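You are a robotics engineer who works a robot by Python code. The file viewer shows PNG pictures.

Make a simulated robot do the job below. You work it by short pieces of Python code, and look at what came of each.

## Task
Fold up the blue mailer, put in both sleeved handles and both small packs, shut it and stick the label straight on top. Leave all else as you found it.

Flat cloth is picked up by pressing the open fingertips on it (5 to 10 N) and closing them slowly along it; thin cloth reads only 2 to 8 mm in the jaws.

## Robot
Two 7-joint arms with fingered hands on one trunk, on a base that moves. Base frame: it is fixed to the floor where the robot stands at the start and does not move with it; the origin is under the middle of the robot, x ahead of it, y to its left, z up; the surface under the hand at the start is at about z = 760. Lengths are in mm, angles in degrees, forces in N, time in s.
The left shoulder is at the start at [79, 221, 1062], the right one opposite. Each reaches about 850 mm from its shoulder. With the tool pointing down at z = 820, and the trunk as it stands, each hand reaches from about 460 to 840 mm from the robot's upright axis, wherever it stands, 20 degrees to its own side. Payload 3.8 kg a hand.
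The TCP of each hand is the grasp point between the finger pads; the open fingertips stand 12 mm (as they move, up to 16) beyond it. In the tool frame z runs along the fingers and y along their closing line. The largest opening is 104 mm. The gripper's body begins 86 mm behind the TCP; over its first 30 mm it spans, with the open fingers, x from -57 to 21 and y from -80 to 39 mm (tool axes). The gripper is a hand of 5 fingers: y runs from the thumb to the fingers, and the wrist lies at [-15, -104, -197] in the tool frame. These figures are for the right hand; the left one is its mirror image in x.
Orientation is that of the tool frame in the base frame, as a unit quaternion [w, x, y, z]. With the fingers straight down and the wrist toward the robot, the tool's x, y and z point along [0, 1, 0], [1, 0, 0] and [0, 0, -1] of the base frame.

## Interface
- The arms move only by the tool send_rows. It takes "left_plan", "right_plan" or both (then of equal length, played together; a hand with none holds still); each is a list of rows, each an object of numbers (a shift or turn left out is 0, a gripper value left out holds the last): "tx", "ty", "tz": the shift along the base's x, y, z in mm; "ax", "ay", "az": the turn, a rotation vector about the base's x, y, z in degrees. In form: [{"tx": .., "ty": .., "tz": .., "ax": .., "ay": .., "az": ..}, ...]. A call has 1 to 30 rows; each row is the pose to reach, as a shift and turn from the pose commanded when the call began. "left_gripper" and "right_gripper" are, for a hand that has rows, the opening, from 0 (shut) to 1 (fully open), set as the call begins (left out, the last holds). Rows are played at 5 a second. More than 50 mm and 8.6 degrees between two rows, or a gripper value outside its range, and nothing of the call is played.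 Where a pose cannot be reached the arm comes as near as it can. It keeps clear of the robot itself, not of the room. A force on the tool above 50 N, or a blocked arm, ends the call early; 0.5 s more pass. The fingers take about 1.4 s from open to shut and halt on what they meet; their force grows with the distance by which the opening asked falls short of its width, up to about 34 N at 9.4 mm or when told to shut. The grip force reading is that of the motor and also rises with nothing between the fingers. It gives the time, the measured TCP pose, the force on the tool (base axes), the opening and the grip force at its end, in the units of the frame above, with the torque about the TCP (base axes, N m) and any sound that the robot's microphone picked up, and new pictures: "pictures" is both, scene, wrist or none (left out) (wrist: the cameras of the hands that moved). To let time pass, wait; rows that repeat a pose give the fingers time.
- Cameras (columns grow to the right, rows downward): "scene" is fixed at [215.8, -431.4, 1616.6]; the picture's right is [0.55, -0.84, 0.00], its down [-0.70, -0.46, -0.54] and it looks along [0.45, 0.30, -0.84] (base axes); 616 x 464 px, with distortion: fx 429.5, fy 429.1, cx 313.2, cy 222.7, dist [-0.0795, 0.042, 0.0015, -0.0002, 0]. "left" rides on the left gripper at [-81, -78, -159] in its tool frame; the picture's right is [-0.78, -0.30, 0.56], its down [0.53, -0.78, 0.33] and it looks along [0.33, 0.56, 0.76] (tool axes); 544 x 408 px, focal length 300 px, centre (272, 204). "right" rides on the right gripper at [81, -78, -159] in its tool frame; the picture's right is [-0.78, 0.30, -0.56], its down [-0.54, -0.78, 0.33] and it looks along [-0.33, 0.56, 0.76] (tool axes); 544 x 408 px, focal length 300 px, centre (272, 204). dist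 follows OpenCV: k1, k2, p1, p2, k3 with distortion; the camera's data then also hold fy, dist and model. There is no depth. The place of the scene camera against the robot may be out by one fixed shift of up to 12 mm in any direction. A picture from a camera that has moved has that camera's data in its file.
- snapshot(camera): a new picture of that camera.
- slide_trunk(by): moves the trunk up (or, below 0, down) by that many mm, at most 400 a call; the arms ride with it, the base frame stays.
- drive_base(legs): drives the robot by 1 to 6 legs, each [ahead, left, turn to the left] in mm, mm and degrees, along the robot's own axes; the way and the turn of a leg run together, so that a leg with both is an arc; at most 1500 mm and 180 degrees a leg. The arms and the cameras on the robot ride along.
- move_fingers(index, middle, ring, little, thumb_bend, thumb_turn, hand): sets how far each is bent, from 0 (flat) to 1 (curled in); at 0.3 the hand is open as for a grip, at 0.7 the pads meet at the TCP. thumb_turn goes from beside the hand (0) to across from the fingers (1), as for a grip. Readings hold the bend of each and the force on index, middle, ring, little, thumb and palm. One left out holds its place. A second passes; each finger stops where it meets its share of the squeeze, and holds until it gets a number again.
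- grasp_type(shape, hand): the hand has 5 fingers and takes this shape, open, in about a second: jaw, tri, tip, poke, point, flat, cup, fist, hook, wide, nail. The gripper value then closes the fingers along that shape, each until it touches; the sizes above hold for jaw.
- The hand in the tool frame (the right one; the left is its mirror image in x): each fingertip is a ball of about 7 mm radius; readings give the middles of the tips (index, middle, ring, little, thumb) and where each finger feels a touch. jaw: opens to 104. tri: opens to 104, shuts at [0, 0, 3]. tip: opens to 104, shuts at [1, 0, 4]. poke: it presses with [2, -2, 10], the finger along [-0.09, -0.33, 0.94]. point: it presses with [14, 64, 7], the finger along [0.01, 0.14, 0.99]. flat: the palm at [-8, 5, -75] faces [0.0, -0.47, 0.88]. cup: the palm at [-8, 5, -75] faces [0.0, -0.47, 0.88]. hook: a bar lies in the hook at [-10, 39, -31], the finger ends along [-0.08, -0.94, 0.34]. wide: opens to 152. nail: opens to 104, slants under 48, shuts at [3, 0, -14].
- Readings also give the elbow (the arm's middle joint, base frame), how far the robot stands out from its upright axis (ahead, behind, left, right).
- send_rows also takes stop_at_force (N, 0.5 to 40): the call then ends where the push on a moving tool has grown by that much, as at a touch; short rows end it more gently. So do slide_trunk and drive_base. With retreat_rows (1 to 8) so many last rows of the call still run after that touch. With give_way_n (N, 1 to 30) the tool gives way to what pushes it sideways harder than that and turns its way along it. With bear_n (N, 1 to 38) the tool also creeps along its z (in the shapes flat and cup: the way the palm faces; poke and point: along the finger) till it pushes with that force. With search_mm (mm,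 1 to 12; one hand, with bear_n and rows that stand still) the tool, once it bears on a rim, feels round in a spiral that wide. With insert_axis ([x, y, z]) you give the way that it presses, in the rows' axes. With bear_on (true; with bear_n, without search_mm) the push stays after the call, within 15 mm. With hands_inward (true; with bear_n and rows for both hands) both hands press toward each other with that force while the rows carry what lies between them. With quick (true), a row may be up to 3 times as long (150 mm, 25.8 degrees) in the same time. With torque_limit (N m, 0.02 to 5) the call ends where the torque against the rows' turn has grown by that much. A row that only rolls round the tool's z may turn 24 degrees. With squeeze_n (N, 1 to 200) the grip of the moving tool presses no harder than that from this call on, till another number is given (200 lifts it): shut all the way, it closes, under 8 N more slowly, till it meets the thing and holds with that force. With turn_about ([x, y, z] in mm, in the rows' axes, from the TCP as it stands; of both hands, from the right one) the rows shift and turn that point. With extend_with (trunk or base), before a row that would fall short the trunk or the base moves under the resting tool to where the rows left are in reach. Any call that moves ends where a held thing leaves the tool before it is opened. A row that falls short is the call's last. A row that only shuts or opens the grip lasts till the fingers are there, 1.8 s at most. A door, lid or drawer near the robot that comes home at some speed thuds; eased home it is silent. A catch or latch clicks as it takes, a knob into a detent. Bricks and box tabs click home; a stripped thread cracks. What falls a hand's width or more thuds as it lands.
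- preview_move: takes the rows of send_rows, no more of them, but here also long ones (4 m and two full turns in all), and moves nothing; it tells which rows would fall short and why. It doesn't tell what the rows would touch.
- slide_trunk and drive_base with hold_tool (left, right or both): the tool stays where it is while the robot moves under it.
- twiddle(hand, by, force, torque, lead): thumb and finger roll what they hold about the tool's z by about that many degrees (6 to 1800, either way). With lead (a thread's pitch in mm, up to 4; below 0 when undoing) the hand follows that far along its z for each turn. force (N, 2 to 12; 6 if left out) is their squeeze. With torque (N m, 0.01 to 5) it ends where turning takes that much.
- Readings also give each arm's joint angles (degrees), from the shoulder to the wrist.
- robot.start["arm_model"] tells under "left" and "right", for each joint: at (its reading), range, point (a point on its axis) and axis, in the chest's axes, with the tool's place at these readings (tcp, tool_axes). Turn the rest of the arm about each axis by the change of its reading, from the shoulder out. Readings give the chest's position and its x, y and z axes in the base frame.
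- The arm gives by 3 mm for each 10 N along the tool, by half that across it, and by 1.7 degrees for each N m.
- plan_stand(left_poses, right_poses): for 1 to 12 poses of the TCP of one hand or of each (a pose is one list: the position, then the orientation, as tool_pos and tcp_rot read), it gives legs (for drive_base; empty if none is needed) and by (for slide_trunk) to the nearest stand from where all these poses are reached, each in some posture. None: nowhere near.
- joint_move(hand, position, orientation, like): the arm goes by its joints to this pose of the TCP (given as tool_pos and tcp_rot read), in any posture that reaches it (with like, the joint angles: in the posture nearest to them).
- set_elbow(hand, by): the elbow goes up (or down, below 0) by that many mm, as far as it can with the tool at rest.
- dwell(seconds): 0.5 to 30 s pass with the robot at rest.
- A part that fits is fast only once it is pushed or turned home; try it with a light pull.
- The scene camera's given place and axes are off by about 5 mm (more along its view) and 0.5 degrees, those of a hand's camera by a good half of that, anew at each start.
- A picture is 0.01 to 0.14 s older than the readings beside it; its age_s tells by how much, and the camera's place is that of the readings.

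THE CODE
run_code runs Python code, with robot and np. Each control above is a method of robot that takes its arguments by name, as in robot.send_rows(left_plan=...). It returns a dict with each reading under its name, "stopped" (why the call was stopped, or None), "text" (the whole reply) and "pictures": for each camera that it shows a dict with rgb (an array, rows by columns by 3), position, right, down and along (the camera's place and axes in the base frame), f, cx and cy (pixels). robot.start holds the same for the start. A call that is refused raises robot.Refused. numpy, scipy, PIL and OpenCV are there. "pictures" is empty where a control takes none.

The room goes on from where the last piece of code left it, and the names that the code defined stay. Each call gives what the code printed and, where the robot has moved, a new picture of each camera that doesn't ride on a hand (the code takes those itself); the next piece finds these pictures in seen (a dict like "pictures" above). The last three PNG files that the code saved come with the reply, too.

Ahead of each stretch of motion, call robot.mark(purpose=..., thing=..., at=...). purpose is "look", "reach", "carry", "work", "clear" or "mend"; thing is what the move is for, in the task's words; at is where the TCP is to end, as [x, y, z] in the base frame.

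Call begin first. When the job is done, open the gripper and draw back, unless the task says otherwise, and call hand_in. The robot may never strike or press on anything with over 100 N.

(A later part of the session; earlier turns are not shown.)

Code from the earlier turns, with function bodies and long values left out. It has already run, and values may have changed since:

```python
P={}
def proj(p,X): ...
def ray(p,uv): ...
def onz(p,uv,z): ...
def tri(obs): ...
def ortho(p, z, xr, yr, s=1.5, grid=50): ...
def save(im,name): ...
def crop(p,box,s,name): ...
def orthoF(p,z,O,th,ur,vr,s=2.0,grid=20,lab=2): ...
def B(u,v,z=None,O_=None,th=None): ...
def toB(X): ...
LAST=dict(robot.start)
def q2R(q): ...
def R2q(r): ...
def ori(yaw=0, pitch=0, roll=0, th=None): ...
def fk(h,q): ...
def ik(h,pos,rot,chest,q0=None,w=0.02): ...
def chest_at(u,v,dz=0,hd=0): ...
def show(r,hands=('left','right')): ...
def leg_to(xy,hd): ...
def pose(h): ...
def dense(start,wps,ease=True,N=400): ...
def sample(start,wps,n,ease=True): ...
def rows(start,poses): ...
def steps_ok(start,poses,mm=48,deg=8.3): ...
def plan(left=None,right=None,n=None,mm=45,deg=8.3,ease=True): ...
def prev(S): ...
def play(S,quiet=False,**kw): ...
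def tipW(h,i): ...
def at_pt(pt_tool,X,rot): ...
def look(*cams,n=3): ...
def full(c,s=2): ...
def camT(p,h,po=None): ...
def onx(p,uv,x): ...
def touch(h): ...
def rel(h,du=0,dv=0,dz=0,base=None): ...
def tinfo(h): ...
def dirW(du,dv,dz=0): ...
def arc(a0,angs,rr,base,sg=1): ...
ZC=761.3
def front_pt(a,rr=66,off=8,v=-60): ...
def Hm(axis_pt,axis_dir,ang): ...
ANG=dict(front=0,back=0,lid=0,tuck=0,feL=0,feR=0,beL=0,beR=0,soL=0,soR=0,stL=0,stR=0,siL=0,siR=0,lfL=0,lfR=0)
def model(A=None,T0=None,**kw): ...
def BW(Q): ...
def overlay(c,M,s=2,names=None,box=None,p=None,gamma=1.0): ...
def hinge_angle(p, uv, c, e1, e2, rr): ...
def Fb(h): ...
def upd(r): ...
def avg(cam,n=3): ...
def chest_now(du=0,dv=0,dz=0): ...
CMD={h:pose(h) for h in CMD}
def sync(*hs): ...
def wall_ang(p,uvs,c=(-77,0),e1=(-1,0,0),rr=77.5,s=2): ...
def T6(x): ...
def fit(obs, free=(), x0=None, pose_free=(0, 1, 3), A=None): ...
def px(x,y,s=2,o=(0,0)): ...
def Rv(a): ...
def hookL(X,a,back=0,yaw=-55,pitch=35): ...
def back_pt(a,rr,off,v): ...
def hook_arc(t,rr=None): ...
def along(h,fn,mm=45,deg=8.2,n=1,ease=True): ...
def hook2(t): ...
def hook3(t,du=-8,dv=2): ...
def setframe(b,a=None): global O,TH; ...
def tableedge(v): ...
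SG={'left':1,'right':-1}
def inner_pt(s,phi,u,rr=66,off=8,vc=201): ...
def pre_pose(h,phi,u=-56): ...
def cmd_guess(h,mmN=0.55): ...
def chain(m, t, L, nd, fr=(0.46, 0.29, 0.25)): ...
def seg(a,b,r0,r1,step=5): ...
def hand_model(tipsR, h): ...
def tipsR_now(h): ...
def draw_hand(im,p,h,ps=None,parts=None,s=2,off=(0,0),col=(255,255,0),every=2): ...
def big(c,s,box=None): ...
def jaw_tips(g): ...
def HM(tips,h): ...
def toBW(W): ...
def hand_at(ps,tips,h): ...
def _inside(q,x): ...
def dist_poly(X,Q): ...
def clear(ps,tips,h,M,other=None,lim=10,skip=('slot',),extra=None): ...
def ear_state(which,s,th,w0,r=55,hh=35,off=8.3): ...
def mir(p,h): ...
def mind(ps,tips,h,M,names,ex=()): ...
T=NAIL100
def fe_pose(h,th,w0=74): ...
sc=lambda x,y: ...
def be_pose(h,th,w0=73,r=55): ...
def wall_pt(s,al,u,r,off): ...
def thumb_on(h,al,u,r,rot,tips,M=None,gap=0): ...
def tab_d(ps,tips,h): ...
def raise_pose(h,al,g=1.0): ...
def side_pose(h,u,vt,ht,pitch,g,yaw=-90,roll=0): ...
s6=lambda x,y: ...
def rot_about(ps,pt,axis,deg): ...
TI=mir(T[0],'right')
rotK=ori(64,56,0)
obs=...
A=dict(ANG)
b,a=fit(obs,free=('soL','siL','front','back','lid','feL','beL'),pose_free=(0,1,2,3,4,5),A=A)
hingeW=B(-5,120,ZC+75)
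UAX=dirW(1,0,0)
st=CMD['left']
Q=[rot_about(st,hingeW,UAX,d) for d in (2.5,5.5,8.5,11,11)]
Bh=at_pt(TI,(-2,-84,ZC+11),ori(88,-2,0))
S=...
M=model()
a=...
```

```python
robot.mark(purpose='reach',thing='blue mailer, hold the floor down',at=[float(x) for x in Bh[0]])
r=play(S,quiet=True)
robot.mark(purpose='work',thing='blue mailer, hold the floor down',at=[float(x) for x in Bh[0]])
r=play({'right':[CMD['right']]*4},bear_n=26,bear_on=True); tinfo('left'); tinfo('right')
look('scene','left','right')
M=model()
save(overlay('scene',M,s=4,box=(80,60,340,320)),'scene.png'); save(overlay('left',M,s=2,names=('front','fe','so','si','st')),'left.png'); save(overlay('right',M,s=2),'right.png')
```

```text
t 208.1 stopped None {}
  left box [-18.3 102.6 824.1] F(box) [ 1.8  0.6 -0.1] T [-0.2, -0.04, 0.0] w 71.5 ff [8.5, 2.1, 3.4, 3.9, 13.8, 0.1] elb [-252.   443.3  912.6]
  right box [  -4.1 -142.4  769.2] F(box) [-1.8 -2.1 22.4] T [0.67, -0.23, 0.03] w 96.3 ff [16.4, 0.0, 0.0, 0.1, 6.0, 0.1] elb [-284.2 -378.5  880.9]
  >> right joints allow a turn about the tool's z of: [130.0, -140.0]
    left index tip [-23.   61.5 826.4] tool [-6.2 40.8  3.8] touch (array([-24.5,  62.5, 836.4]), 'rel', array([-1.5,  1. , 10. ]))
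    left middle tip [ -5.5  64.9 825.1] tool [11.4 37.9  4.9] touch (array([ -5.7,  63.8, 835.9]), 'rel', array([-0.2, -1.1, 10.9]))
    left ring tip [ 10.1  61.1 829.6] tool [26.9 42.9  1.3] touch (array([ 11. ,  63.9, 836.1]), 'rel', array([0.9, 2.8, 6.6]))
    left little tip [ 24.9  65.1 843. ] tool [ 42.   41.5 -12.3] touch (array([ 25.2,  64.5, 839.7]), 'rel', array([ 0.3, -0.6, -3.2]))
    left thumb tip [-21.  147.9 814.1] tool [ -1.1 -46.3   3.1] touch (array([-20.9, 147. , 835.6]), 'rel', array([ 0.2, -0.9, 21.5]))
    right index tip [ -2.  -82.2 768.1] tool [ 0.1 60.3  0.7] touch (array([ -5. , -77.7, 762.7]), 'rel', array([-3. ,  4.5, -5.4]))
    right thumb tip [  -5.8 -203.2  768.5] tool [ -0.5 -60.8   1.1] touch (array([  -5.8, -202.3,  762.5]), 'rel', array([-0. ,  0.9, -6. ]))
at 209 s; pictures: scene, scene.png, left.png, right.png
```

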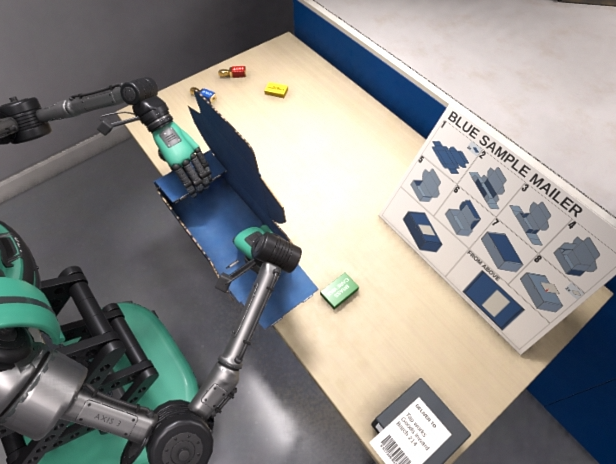

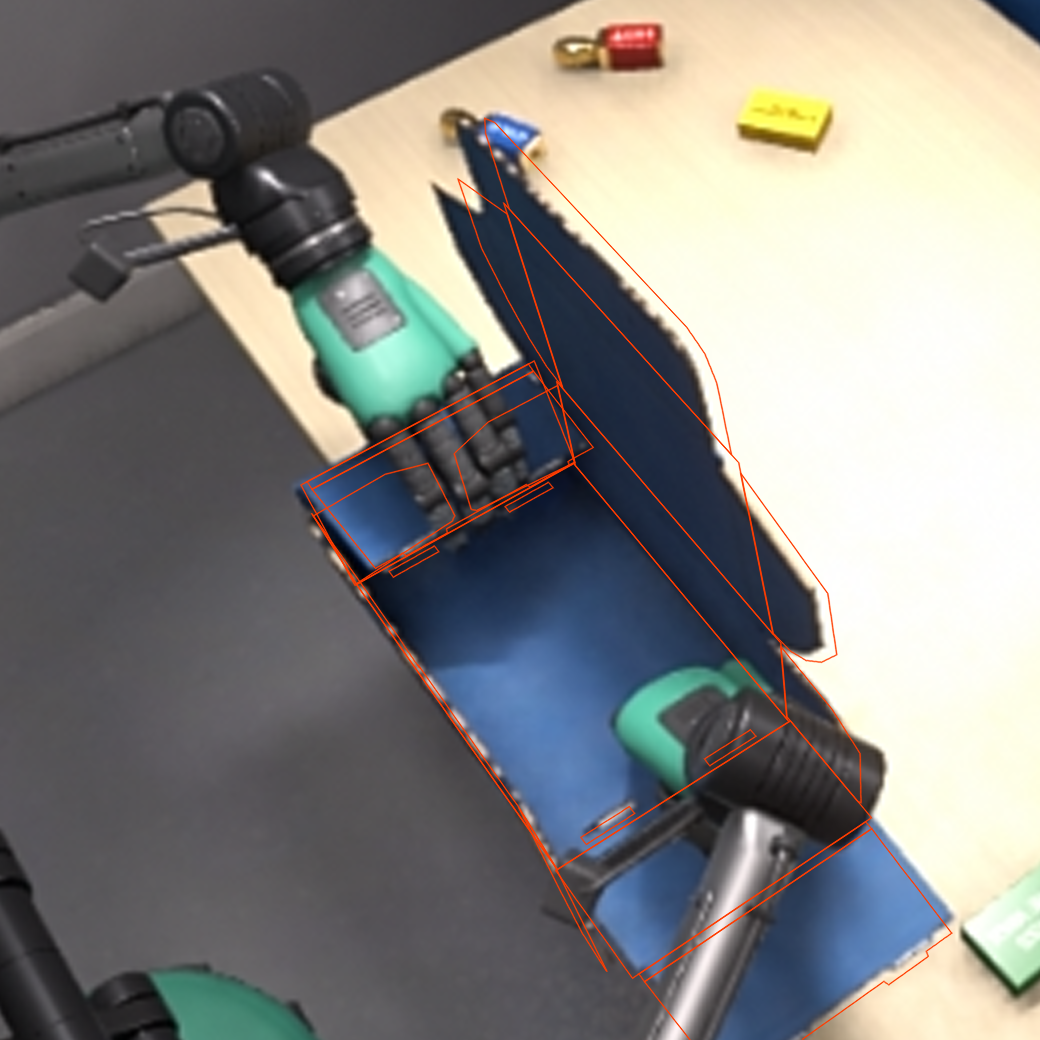

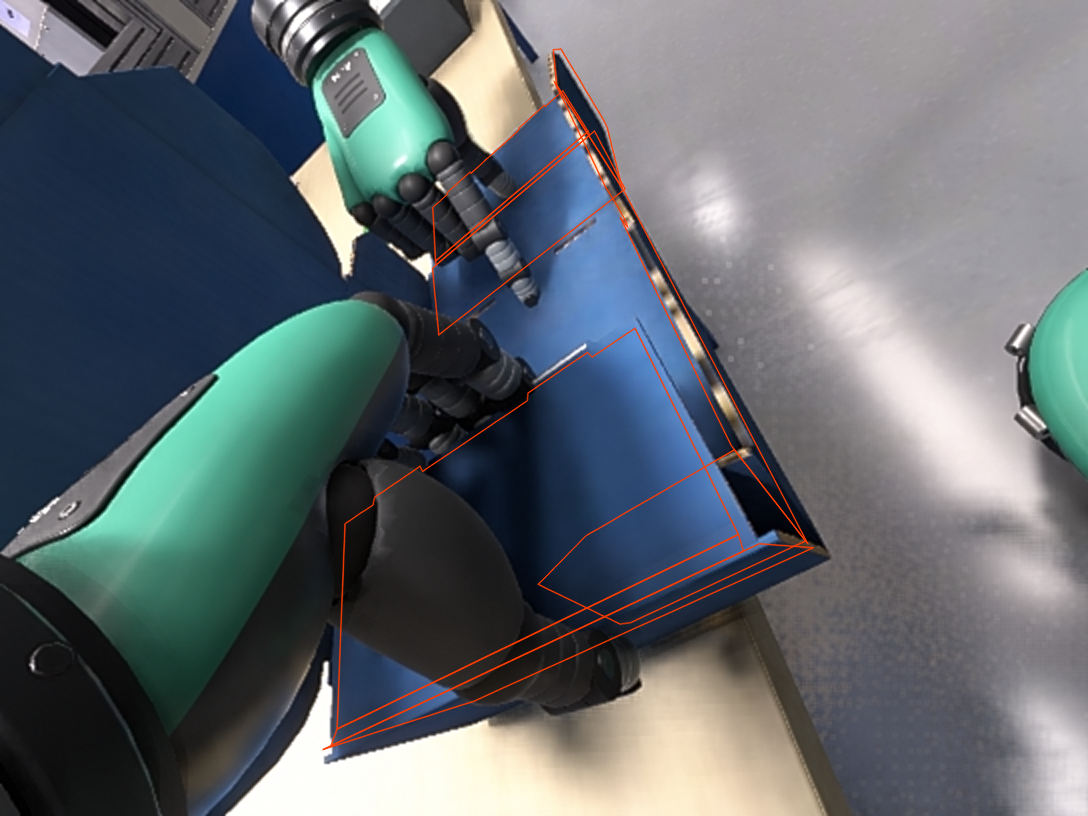

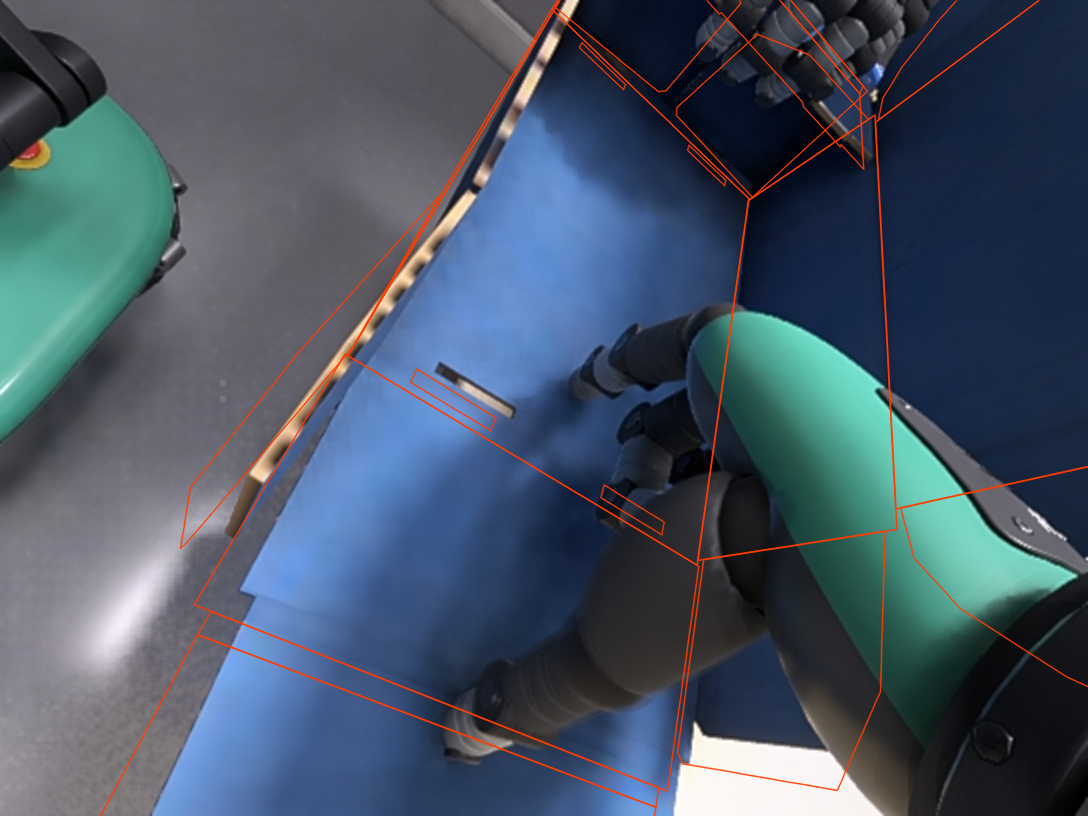

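```python
obs=[(P['left'],'soL',1,px(776,532)),(P['left'],'soL',2,px(326,760)),(P['left'],'soL',0,px(829,556)),(P['left'],'siL',1,px(638,319)),(P['left'],'front',7,px(748,449)),
(P['right'],'slotRb',0,px(516,409)),(P['right'],'slotRb',1,px(441,362)),(P['right'],'slotRb',2,px(436,373)),(P['right'],'slotRb',3,px(512,418)),(P['right'],'soR',1,px(240,590)),(P['right'],'siL',10,px(872,161)),
(P['scene'],'siR',10,sc(952,917)),(P['scene'],'soL',1,sc(297,486)),(P['scene'],'lfL',5,sc(433,184)),(P['left'],'slotRb',1,px(596,222)),(P['left'],'slotRb',0,px(557,254))]
b,a=fit(obs,free=('soL','siL','front','back'),pose_free=(0,1,3))
setframe(b,a); M=model()
for n in('stL','siL'): print(n,(M[n]-[0,0,ZC]).round(0).tolist()[:3])
tinfo('left')
im=overlay('right',M,s=4,box=(260,0,480,130),gamma=0.55,names=('zzz',)); save(im,'right.png')
save(overlay('left',M,s=2,names=('front','fe','so','si','st','slot')),'left.png')
```

```text
pose [0.7 8.2 0.  2.1 0.  0. ] {'soL': np.float64(77.3), 'siL': np.float64(-29.5), 'front': np.float64(86.1), 'back': np.float64(89.8)} res [[-2.1, -0.5], [-0.1, 1.2], [0.5, 0.1], [-2.4, 0.8], [1.3, 2.4], [-1.9, -1.0], [-2.7, -0.1], [-3.0, 0.8], [-2.0, 0.9], [-0.5, 2.4], [-2.9, -2.4], [0.6, -2.8], [-1.0, 0.1], [-0.9, -1.7], [-0.9, 3.8], [-1.9, 4.2]]
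frame [554.7  52.7] -17.12
stL [[-74.0, 137.0, 77.0], [-74.0, 132.0, 74.0], [74.0, 132.0, 74.0]]
siL [[-74.0, 132.0, 74.0], [-71.0, 56.0, 78.0], [-54.0, 56.0, 78.0]]
    left index tip [-21.8  54.2 826.4] tool [-6.2 40.8  3.8] touch (array([-23.2,  55.2, 836.4]), 'rel', array([-1.4,  1. , 10. ]))
    left middle tip [ -4.2  56.9 825.1] tool [11.4 37.9  4.9] touch (array([ -4.4,  55.8, 835.9]), 'rel', array([-0.2, -1.1, 10.9]))
    left ring tip [ 11.3  52.5 829.6] tool [26.9 42.9  1.3] touch (array([ 12.3,  55.4, 836.1]), 'rel', array([1. , 2.8, 6.6]))
    left little tip [ 26.2  56.  843. ] tool [ 42.   41.5 -12.3] touch (array([ 26.5,  55.4, 839.7]), 'rel', array([ 0.2, -0.6, -3.2]))
    left thumb tip [-16.7 140.4 814.1] tool [ -1.1 -46.3   3.1] touch (array([-16.5, 139.5, 835.6]), 'rel', array([ 0.1, -0.9, 21.5]))
at 209 s; pictures: right.png, left.png
```

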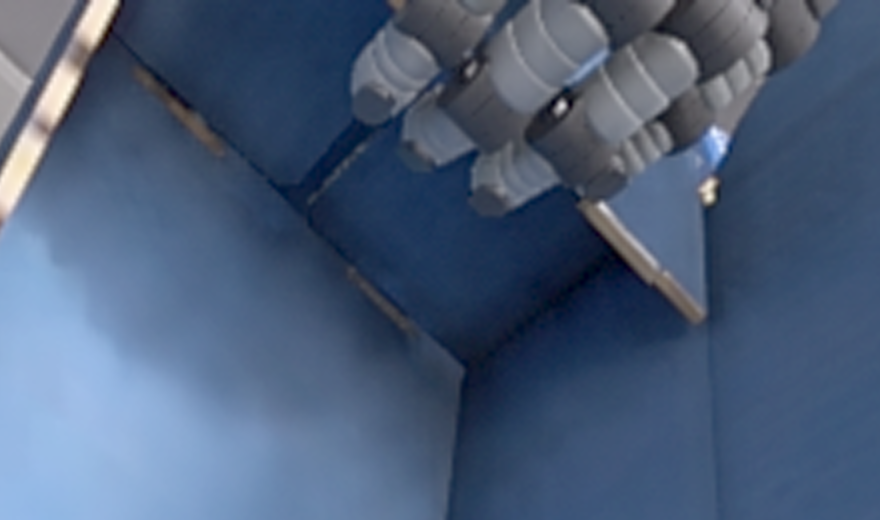

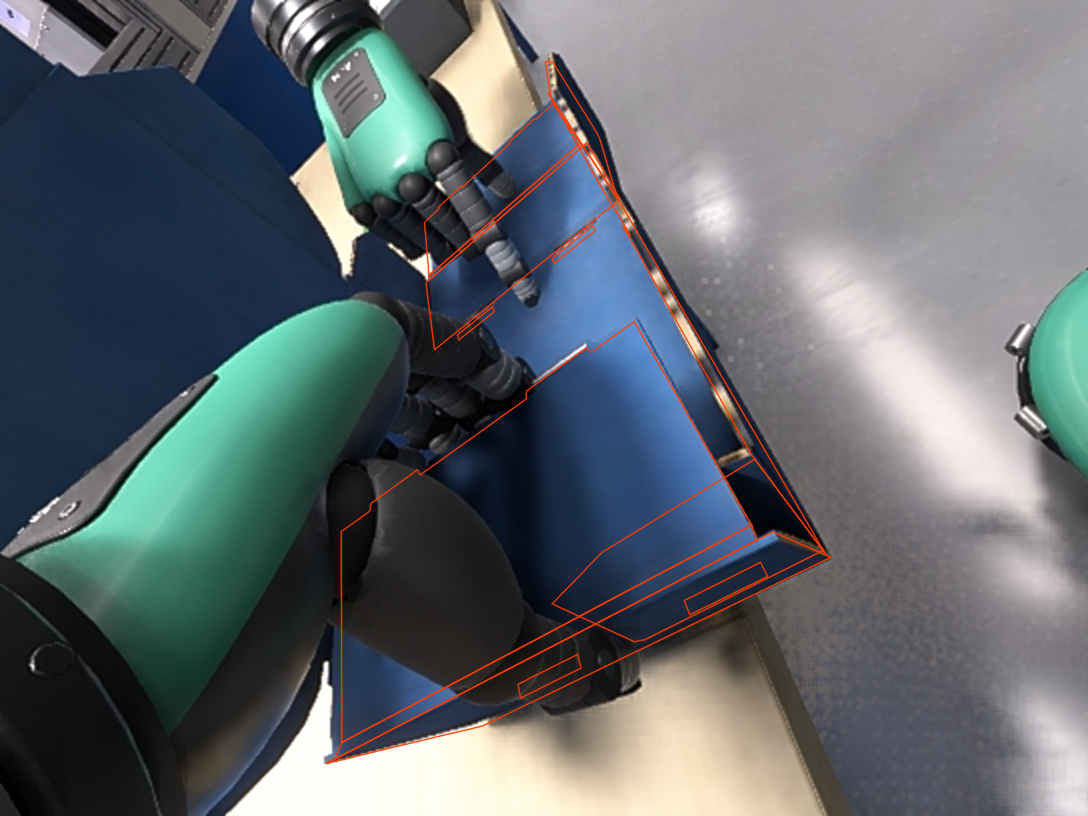

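```python
UAX=dirW(1,0,0); st=CMD['left']; hW=B(0,132,ZC+74.5)
Q=[rel('left',dv=dv,dz=dz,base=rot_about(st,hW,UAX,d)) for dv,dz,d in ((-3,0.8,0),(-8,1.6,0),(-13,2.0,1),(-16.5,2.2,3),(-17.5,2.2,6))]
robot.mark(purpose='work',thing='blue mailer, push the left side upright',at=[float(x) for x in Q[-1][0]])
r=play({'left':Q}); tinfo('left')
look('scene','left','right')
M=model(soL=90,siL=-36)
save(overlay('scene',M,s=4,box=(80,60,340,320),names=('so','si','front','back')),'scene.png'); save(overlay('left',M,s=2,names=('front','so','si','st')),'left.png'); save(overlay('right',M,s=4,box=(260,0,480,130),gamma=0.55,names=('zzz',)),'right.png')
```

```text
t 210.2 stopped None {}
  left box [-17.2  81.3 824.4] F(box) [0.7 2.8 0.1] T [-0.12, -0.12, -0.05] w 73.5 ff [7.2, 2.1, 3.4, 4.0, 13.7, 0.1] elb [-217.3  424.8  916.1]
  right box [  -9.3 -148.3  769.8] F(box) [-1.5 -2.1 25.1] T [0.87, -0.32, 0.1] w 91.6 ff [19.4, 0.0, 0.0, 0.0, 5.0, 0.0] elb [-296.2 -376.1  881.2]
  >> left joints allow a turn about the tool's z of: [150.0, -110.0]
    left index tip [-23.4  41.8 822.3] tool [-6.2 39.4  3.8] touch (array([-24.1,  41.6, 831.4]), 'rel', array([-0.8, -0.2,  9.1]))
    left middle tip [ -5.8  43.2 821.4] tool [11.4 37.9  4.9] touch (array([ -6. ,  41.5, 832.1]), 'rel', array([-0.2, -1.7, 10.7]))
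    left ring tip [ 10.   39.7 825.3] tool [27.2 41.6  1.5] touch (array([ 10.6,  41.5, 832.6]), 'rel', array([0.7, 1.8, 7.3]))
    left little tip [ 24.1  41.1 839.5] tool [ 41.6  40.8 -12.5] touch (array([ 24.8,  40.7, 835.8]), 'rel', array([ 0.7, -0.5, -3.7]))
    left thumb tip [-18.  129.9 819. ] tool [ -0.9 -48.8   3.1] touch (array([-17.9, 124.1, 819.7]), 'rel', array([ 0.1, -5.9,  0.7]))
at 211 s; pictures: scene, scene.png, left.png, right.png
```

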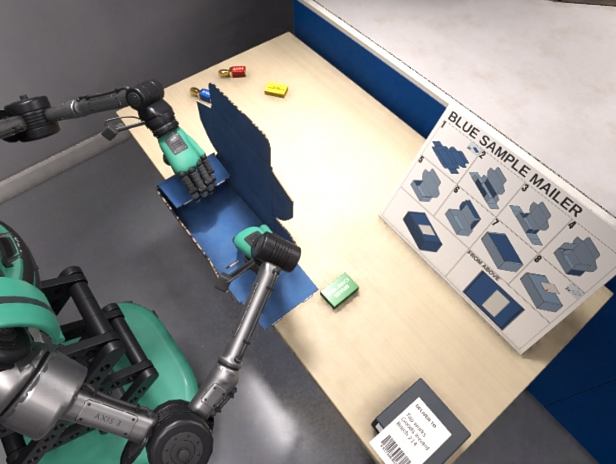

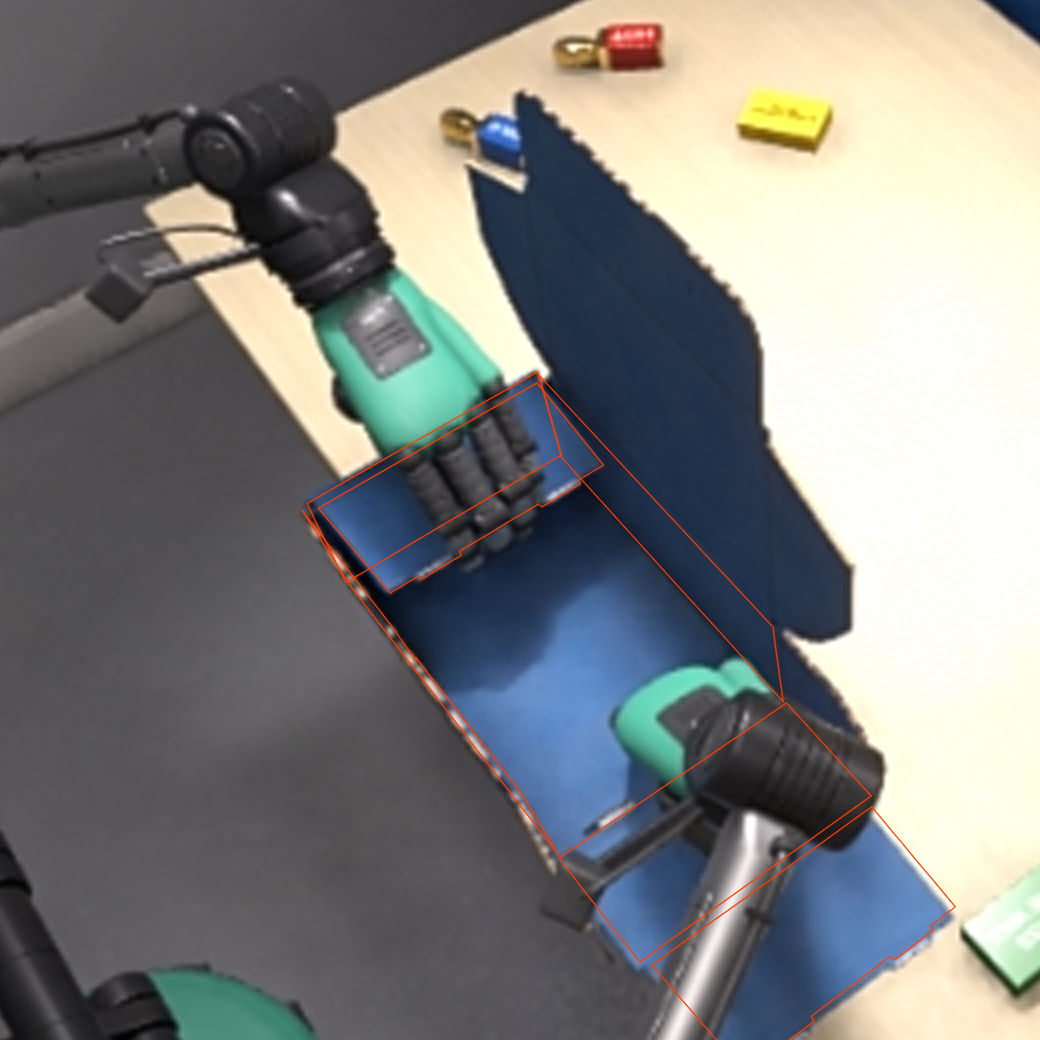

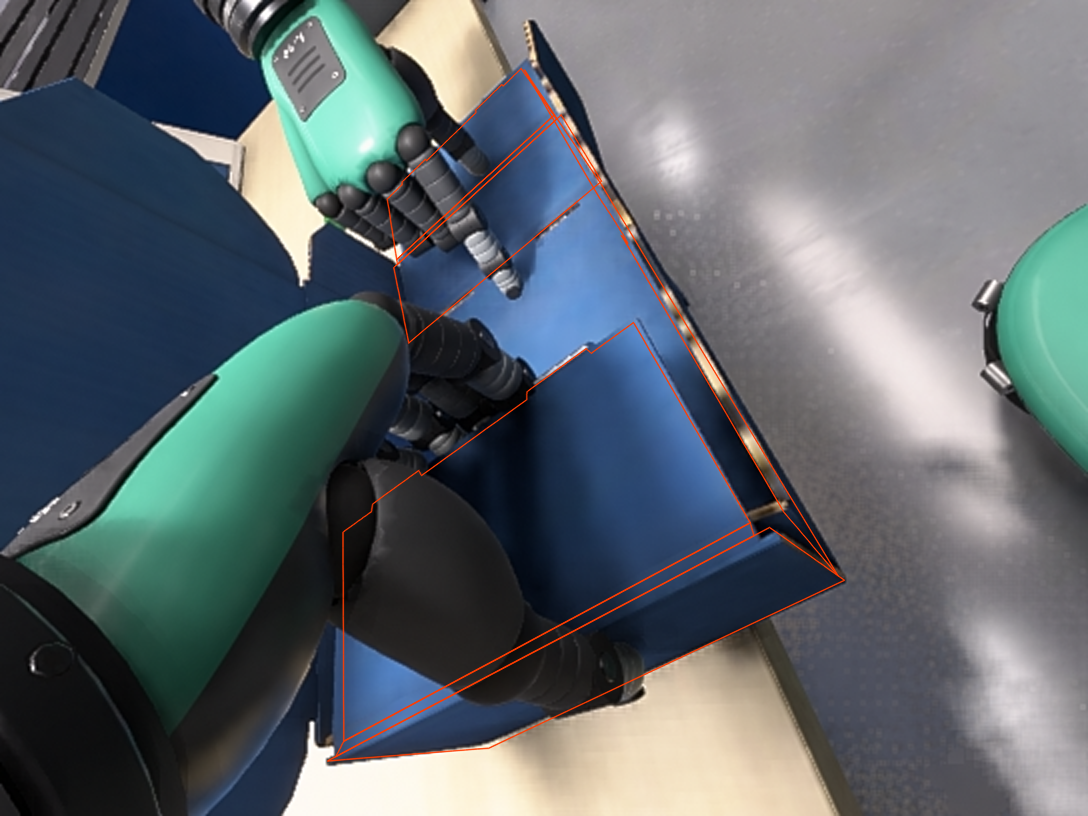

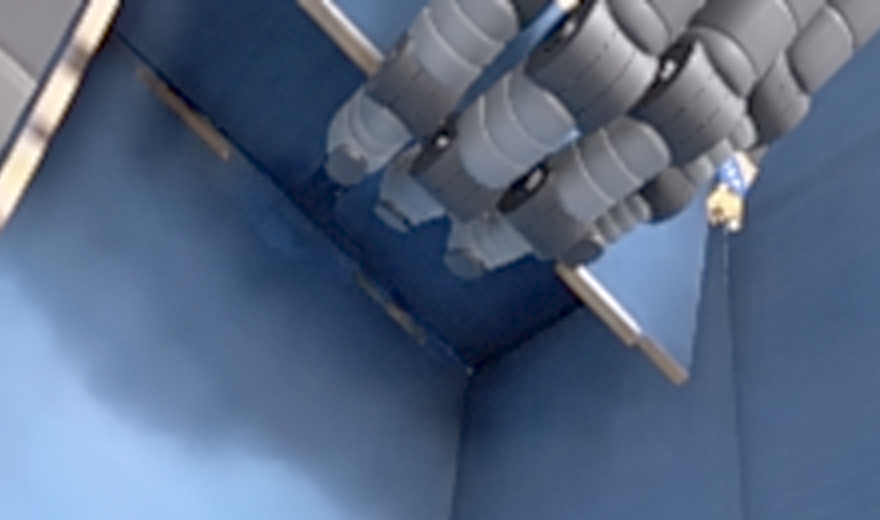

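```python
g=0.86
Q=[side_pose('left',-17,vt,57,p,g) for vt,p in ((126,3),(123,7),(122,14),(122,22),(122,30),(122,37),(122,43),(122,47),(122,48))]
print(steps_ok(CMD['left'],Q),[toB(q[0]).round(0) for q in Q[:2]],toB(CMD['left'][0]))
r=prev({'left':Q})
if 'every row' in r['text']:
    robot.mark(purpose='reach',thing='blue mailer, face of the left inner wall',at=[float(x) for x in Q[-1][0]])
    r=play({'left':Q},left_gripper=g,squeeze_n=8); tinfo('left'); print(LAST['left_bend'])
look('scene','left','right')
M=model(soL=90,siL=-58)
save(overlay('scene',M,s=4,box=(80,60,340,320),names=('so','si','front','back')),'scene.png'); save(overlay('left',M,s=2,names=('front','so','si','st')),'left.png'); save(overlay('right',M,s=4,box=(260,0,480,130),gamma=0.55,names=('zzz',)),'right.png')
```

```text
True [array([-17.,  73., 823.]), array([-17.,  71., 827.])] [-15.   78.1 824.6]
preview 9 rows: every row is in reach
left fingertips at the last pose, as now bent (base frame): [[550.0, 117.0, 886.0], [567.0, 113.0, 884.0], [582.0, 108.0, 889.0], [600.0, 115.0, 898.0], [572.0, 173.0, 821.0]]
t 215.0 stopped None {}
  left box [-18.2  92.2 860.2] F(box) [-1.3  2.8 -0.4] T [0.08, -0.02, 0.03] w 89.8 ff [0.1, 0.0, 0.0, 0.0, 2.5, 0.0] elb [-298.6  437.2  849.9]
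  right box [  -8.9 -148.4  770. ] F(box) [-0.5 -0.9 24.8] T [0.68, -0.16, 0.03] w 90.2 ff [18.1, 0.0, 0.0, 0.0, 6.7, 0.0] elb [-296.4 -374.5  880.2]
  >> left joints allow a turn about the tool's z of: [130.0, -50.0]
    left index tip [-23.5  54.9 896.3] tool [-5.5 51.8  3.9] touch None
    left thumb tip [-18.6 129.3 815.4] tool [ -0.3 -58.1   2.1] touch (array([-18.7, 123.3, 815.6]), 'rel', array([-0.1, -5.9,  0.2]))
[0.36, 0.35, 0.35, 0.38, 0.35, 0.98]
at 215 s; pictures: scene, scene.png, left.png, right.png
```

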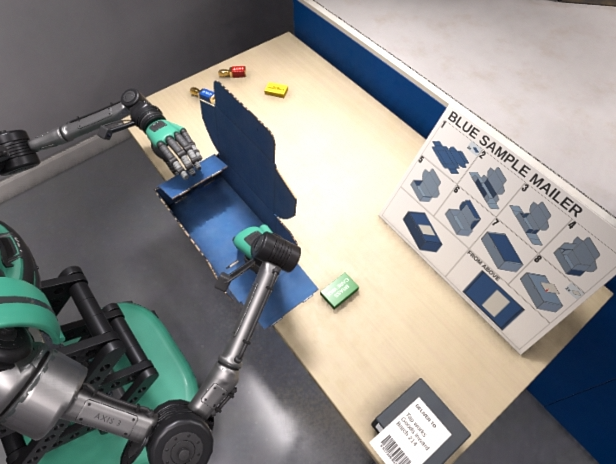

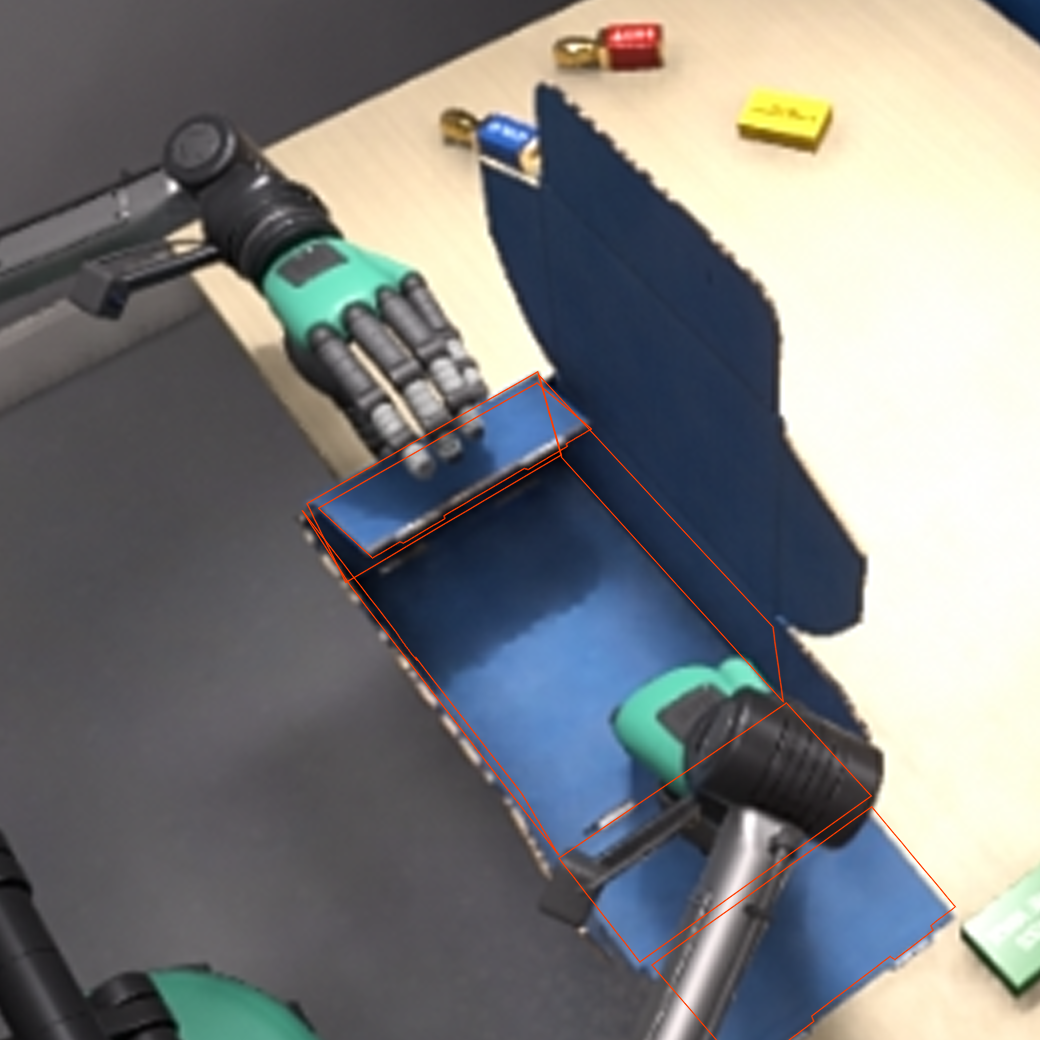

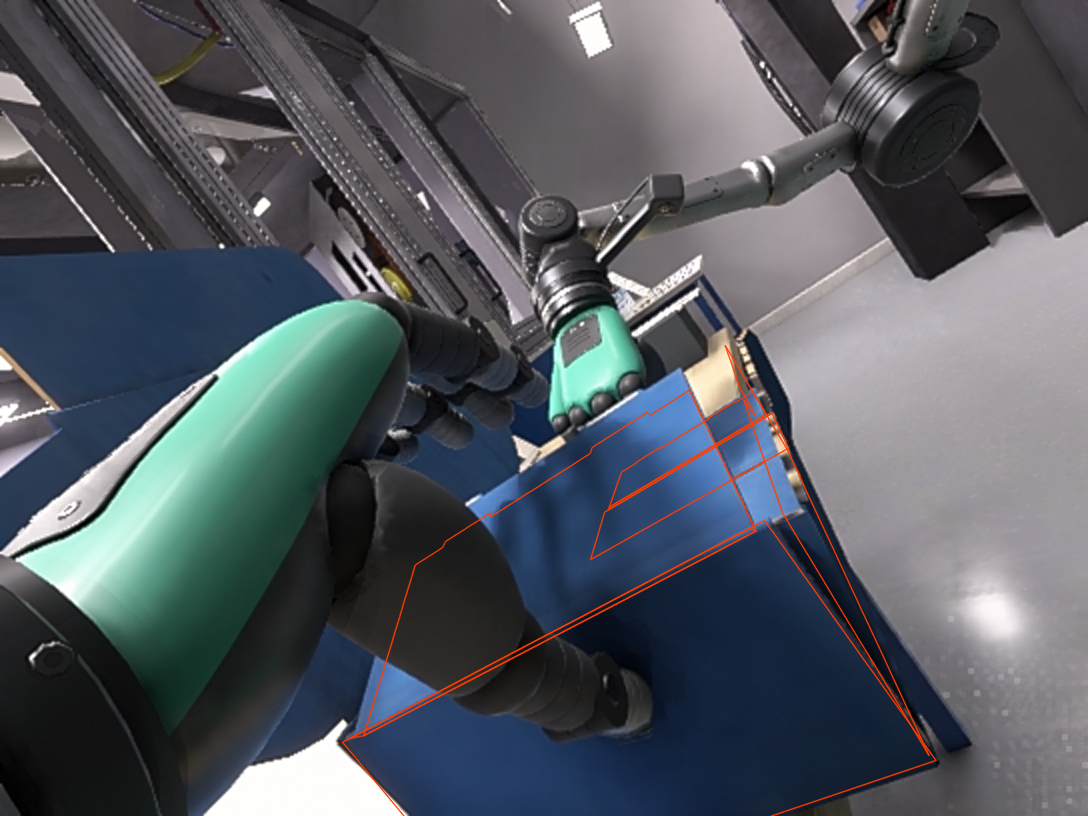

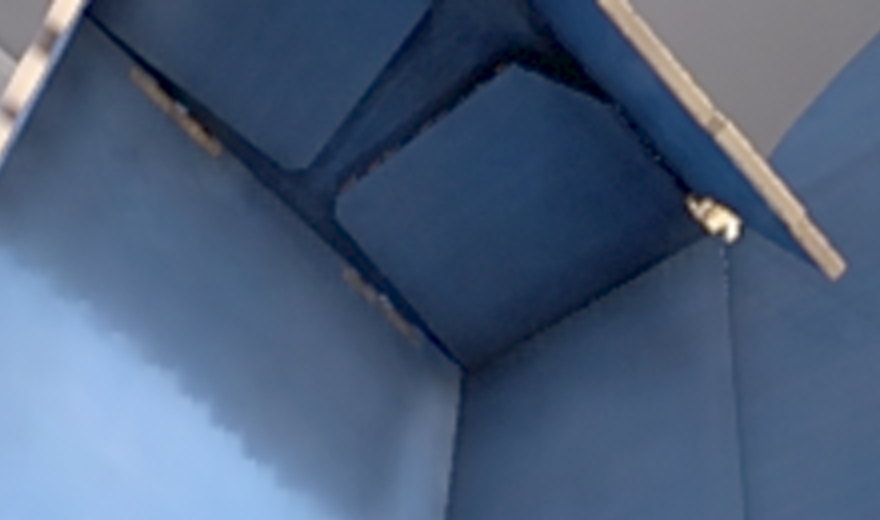

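```python
def side_pose2(h,u,vt,ht,pitch,yt,yaw=-90):
    s=SG[h]; return at_pt(np.array([0,yt,2.5]),(u,s*vt,ZC+ht),ori(s*yaw,pitch,0))
Q=[side_pose2('left',-16,127.5,ht,p,-58) for ht,p in ((54,47.5),(54,46.5),(53,45),(52,42),(50,38),(48,33),(45,28),(42,23),(40,19),(39,17))]
print(steps_ok(CMD['left'],Q),toB(Q[0][0]),toB(CMD['left'][0]))
robot.mark(purpose='work',thing='blue mailer, roll the left inner wall in',at=[float(x) for x in Q[-1][0]])
r=play({'left':Q},left_gripper=0.0,squeeze_n=9); tinfo('left'); print(LAST['left_bend'])
look('scene','left','right')
M=model(soL=90,siL=-9)
save(overlay('scene',M,s=4,box=(80,60,340,320),names=('so','si','front','back')),'scene.png'); full('left'); save(overlay('right',M,s=4,box=(260,0,480,130),gamma=0.55,names=('zzz',)),'right.png')
```

```text
True [-16.   90.2 859.8] [-17.   88.3 858.9]
t 218.0 stopped None {}
  left box [-18.5  76.  819.6] F(box) [-1.   4.5  0.9] T [0.08, 0.05, 0.0] w 64.2 ff [1.0, 0.1, 0.0, 0.0, 5.1, 0.0] elb [-243.6  438.9  895.8]
  right box [  -8.9 -148.2  770. ] F(box) [-0.2 -2.1 25.1] T [0.72, -0.26, 0.08] w 90.3 ff [18.7, 0.1, 0.0, 0.0, 5.8, 0.0] elb [-296.4 -374.5  880.2]
  >> left joints allow a turn about the tool's z of: [150.0, -190.0]
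    left index tip [-23.4  50.8 822.9] tool [-5.  25.1  4.2] touch (array([-23.2,  53.9, 817.5]), 'rel', array([ 0.3,  3.2, -5.4]))
    left thumb tip [-19.2 127.3 801.1] tool [ -0.6 -54.5   2.7] touch (array([-18.7, 119.6, 800.9]), 'rel', array([ 0.5, -7.7, -0.3]))
[0.56, 0.54, 0.59, 0.44, 0.36, 0.98]
at 219 s; pictures: scene, scene.png, left.png, right.png
```

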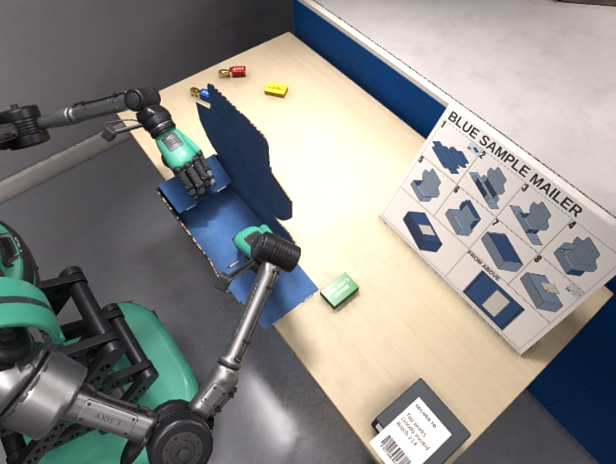

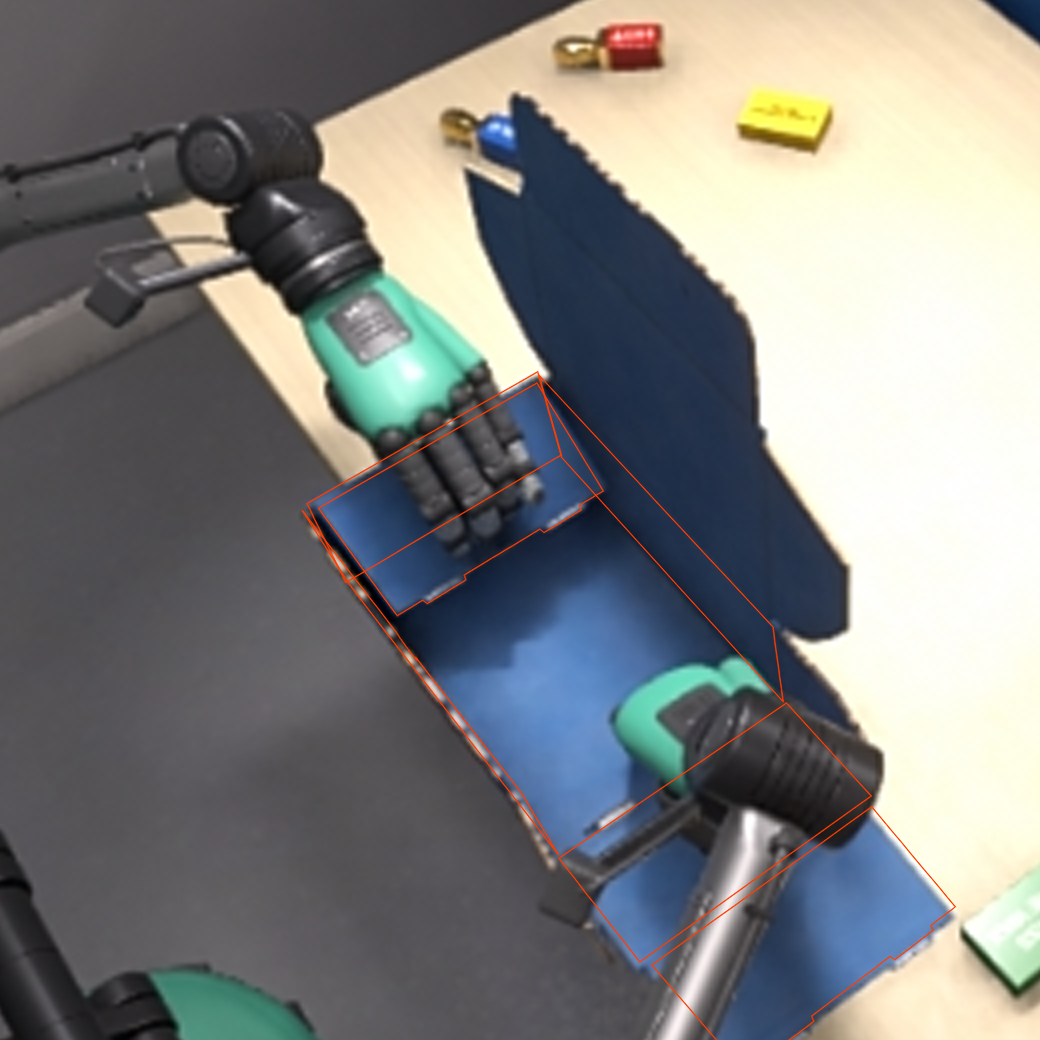

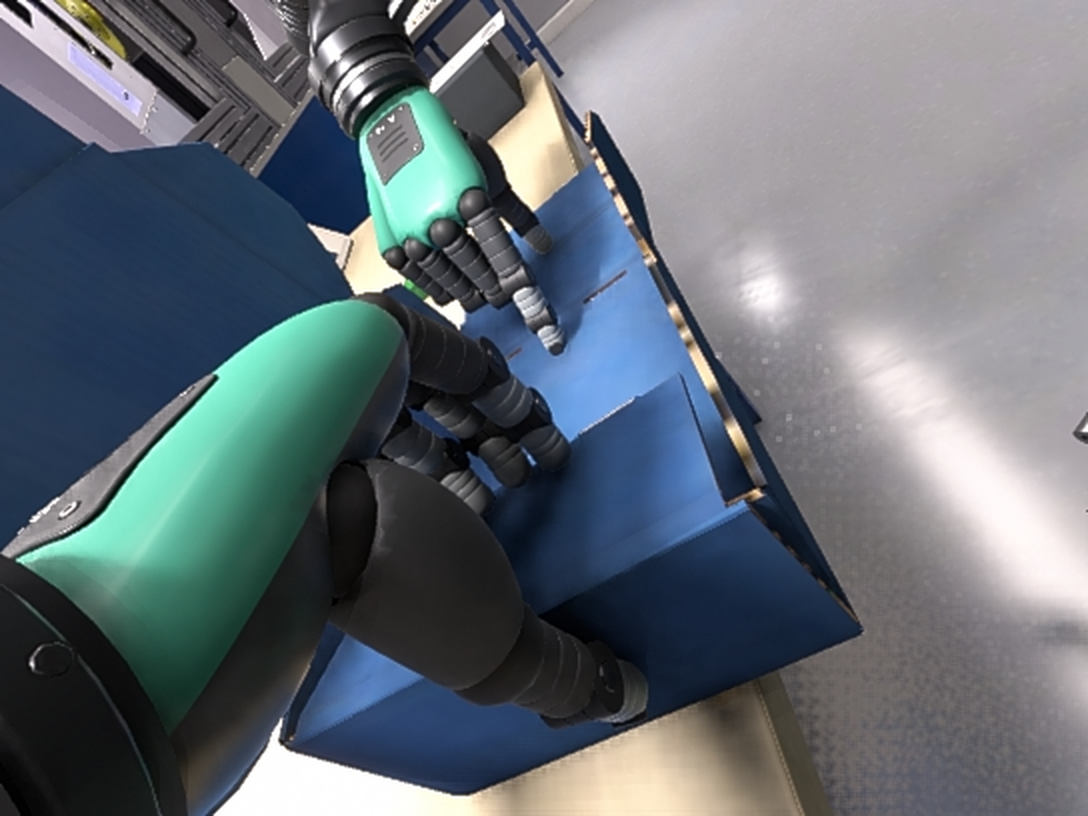

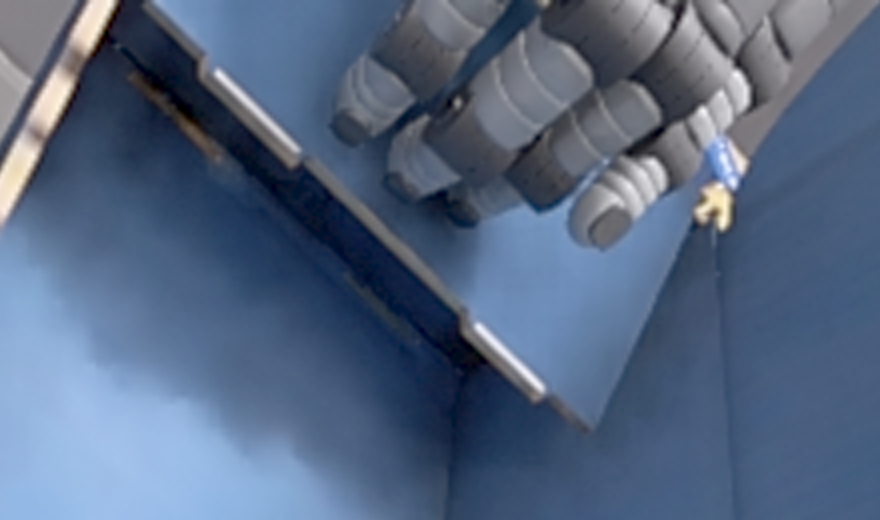

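```python
def tcp_pose(h,u,v,hh,pitch,yaw=-90): s=SG[h]; return (B(u,s*v,ZC+hh),ori(s*yaw,pitch,0))
Q=[tcp_pose('left',-15,v,hh,p) for v,hh,p in ((79,55,16.5),(84,50,16),(90,45,15),(96,41,14),(102,38,13),(108,35.5,12),(113,34,11),(116.5,33,10),(117.5,33,10),(117.5,33,10))]
r=play({'left':Q},squeeze_n=12); tinfo('left'); print(LAST['left_bend'])
look('scene','left','right')
M=model(soL=90,stL=90,siL=90)
save(overlay('scene',M,s=4,box=(80,60,340,320),names=('zzz',)),'scene.png'); full('left'); save(overlay('right',M,s=4,box=(260,0,480,130),gamma=0.55,names=('zzz',)),'right.png')
```

```text
t 221.8 stopped stopped in row 5 (left hand): the held thing left the tool; the commanded pose is now the measured one {}
  left box [-16.6  90.4 808. ] F(box) [ 0.4 -1.9  1.5] T [-0.03, -0.01, 0.0] w 55.8 ff [1.9, 0.0, 0.0, 0.1, 0.1, 0.0] elb [-250.8  448.   896.1]
  right box [  -8.9 -148.4  770. ] F(box) [-0.4 -0.2 24.3] T [0.65, -0.19, 0.03] w 90.4 ff [18.0, 0.0, 0.0, 0.0, 6.5, 0.0] elb [-296.4 -374.5  880.2]
  >> left joints allow a turn about the tool's z of: [140.0, -190.0]
  >> stopped in row 5 (left hand): the held thing left the tool; the commanded pose is now the measured one
    left index tip [-22.4  67.8 810.1] tool [-5.9 22.4  3.9] touch (array([-22.4,  71.6, 805.7]), 'rel', array([ 0. ,  3.8, -4.3]))
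    left thumb tip [-17.  129.  793.4] tool [ -0.5 -41.1   4. ] touch None
[0.59, 0.58, 0.6, 0.44, 0.42, 0.99]
at 222 s; pictures: scene, scene.png, left.png, right.png
```

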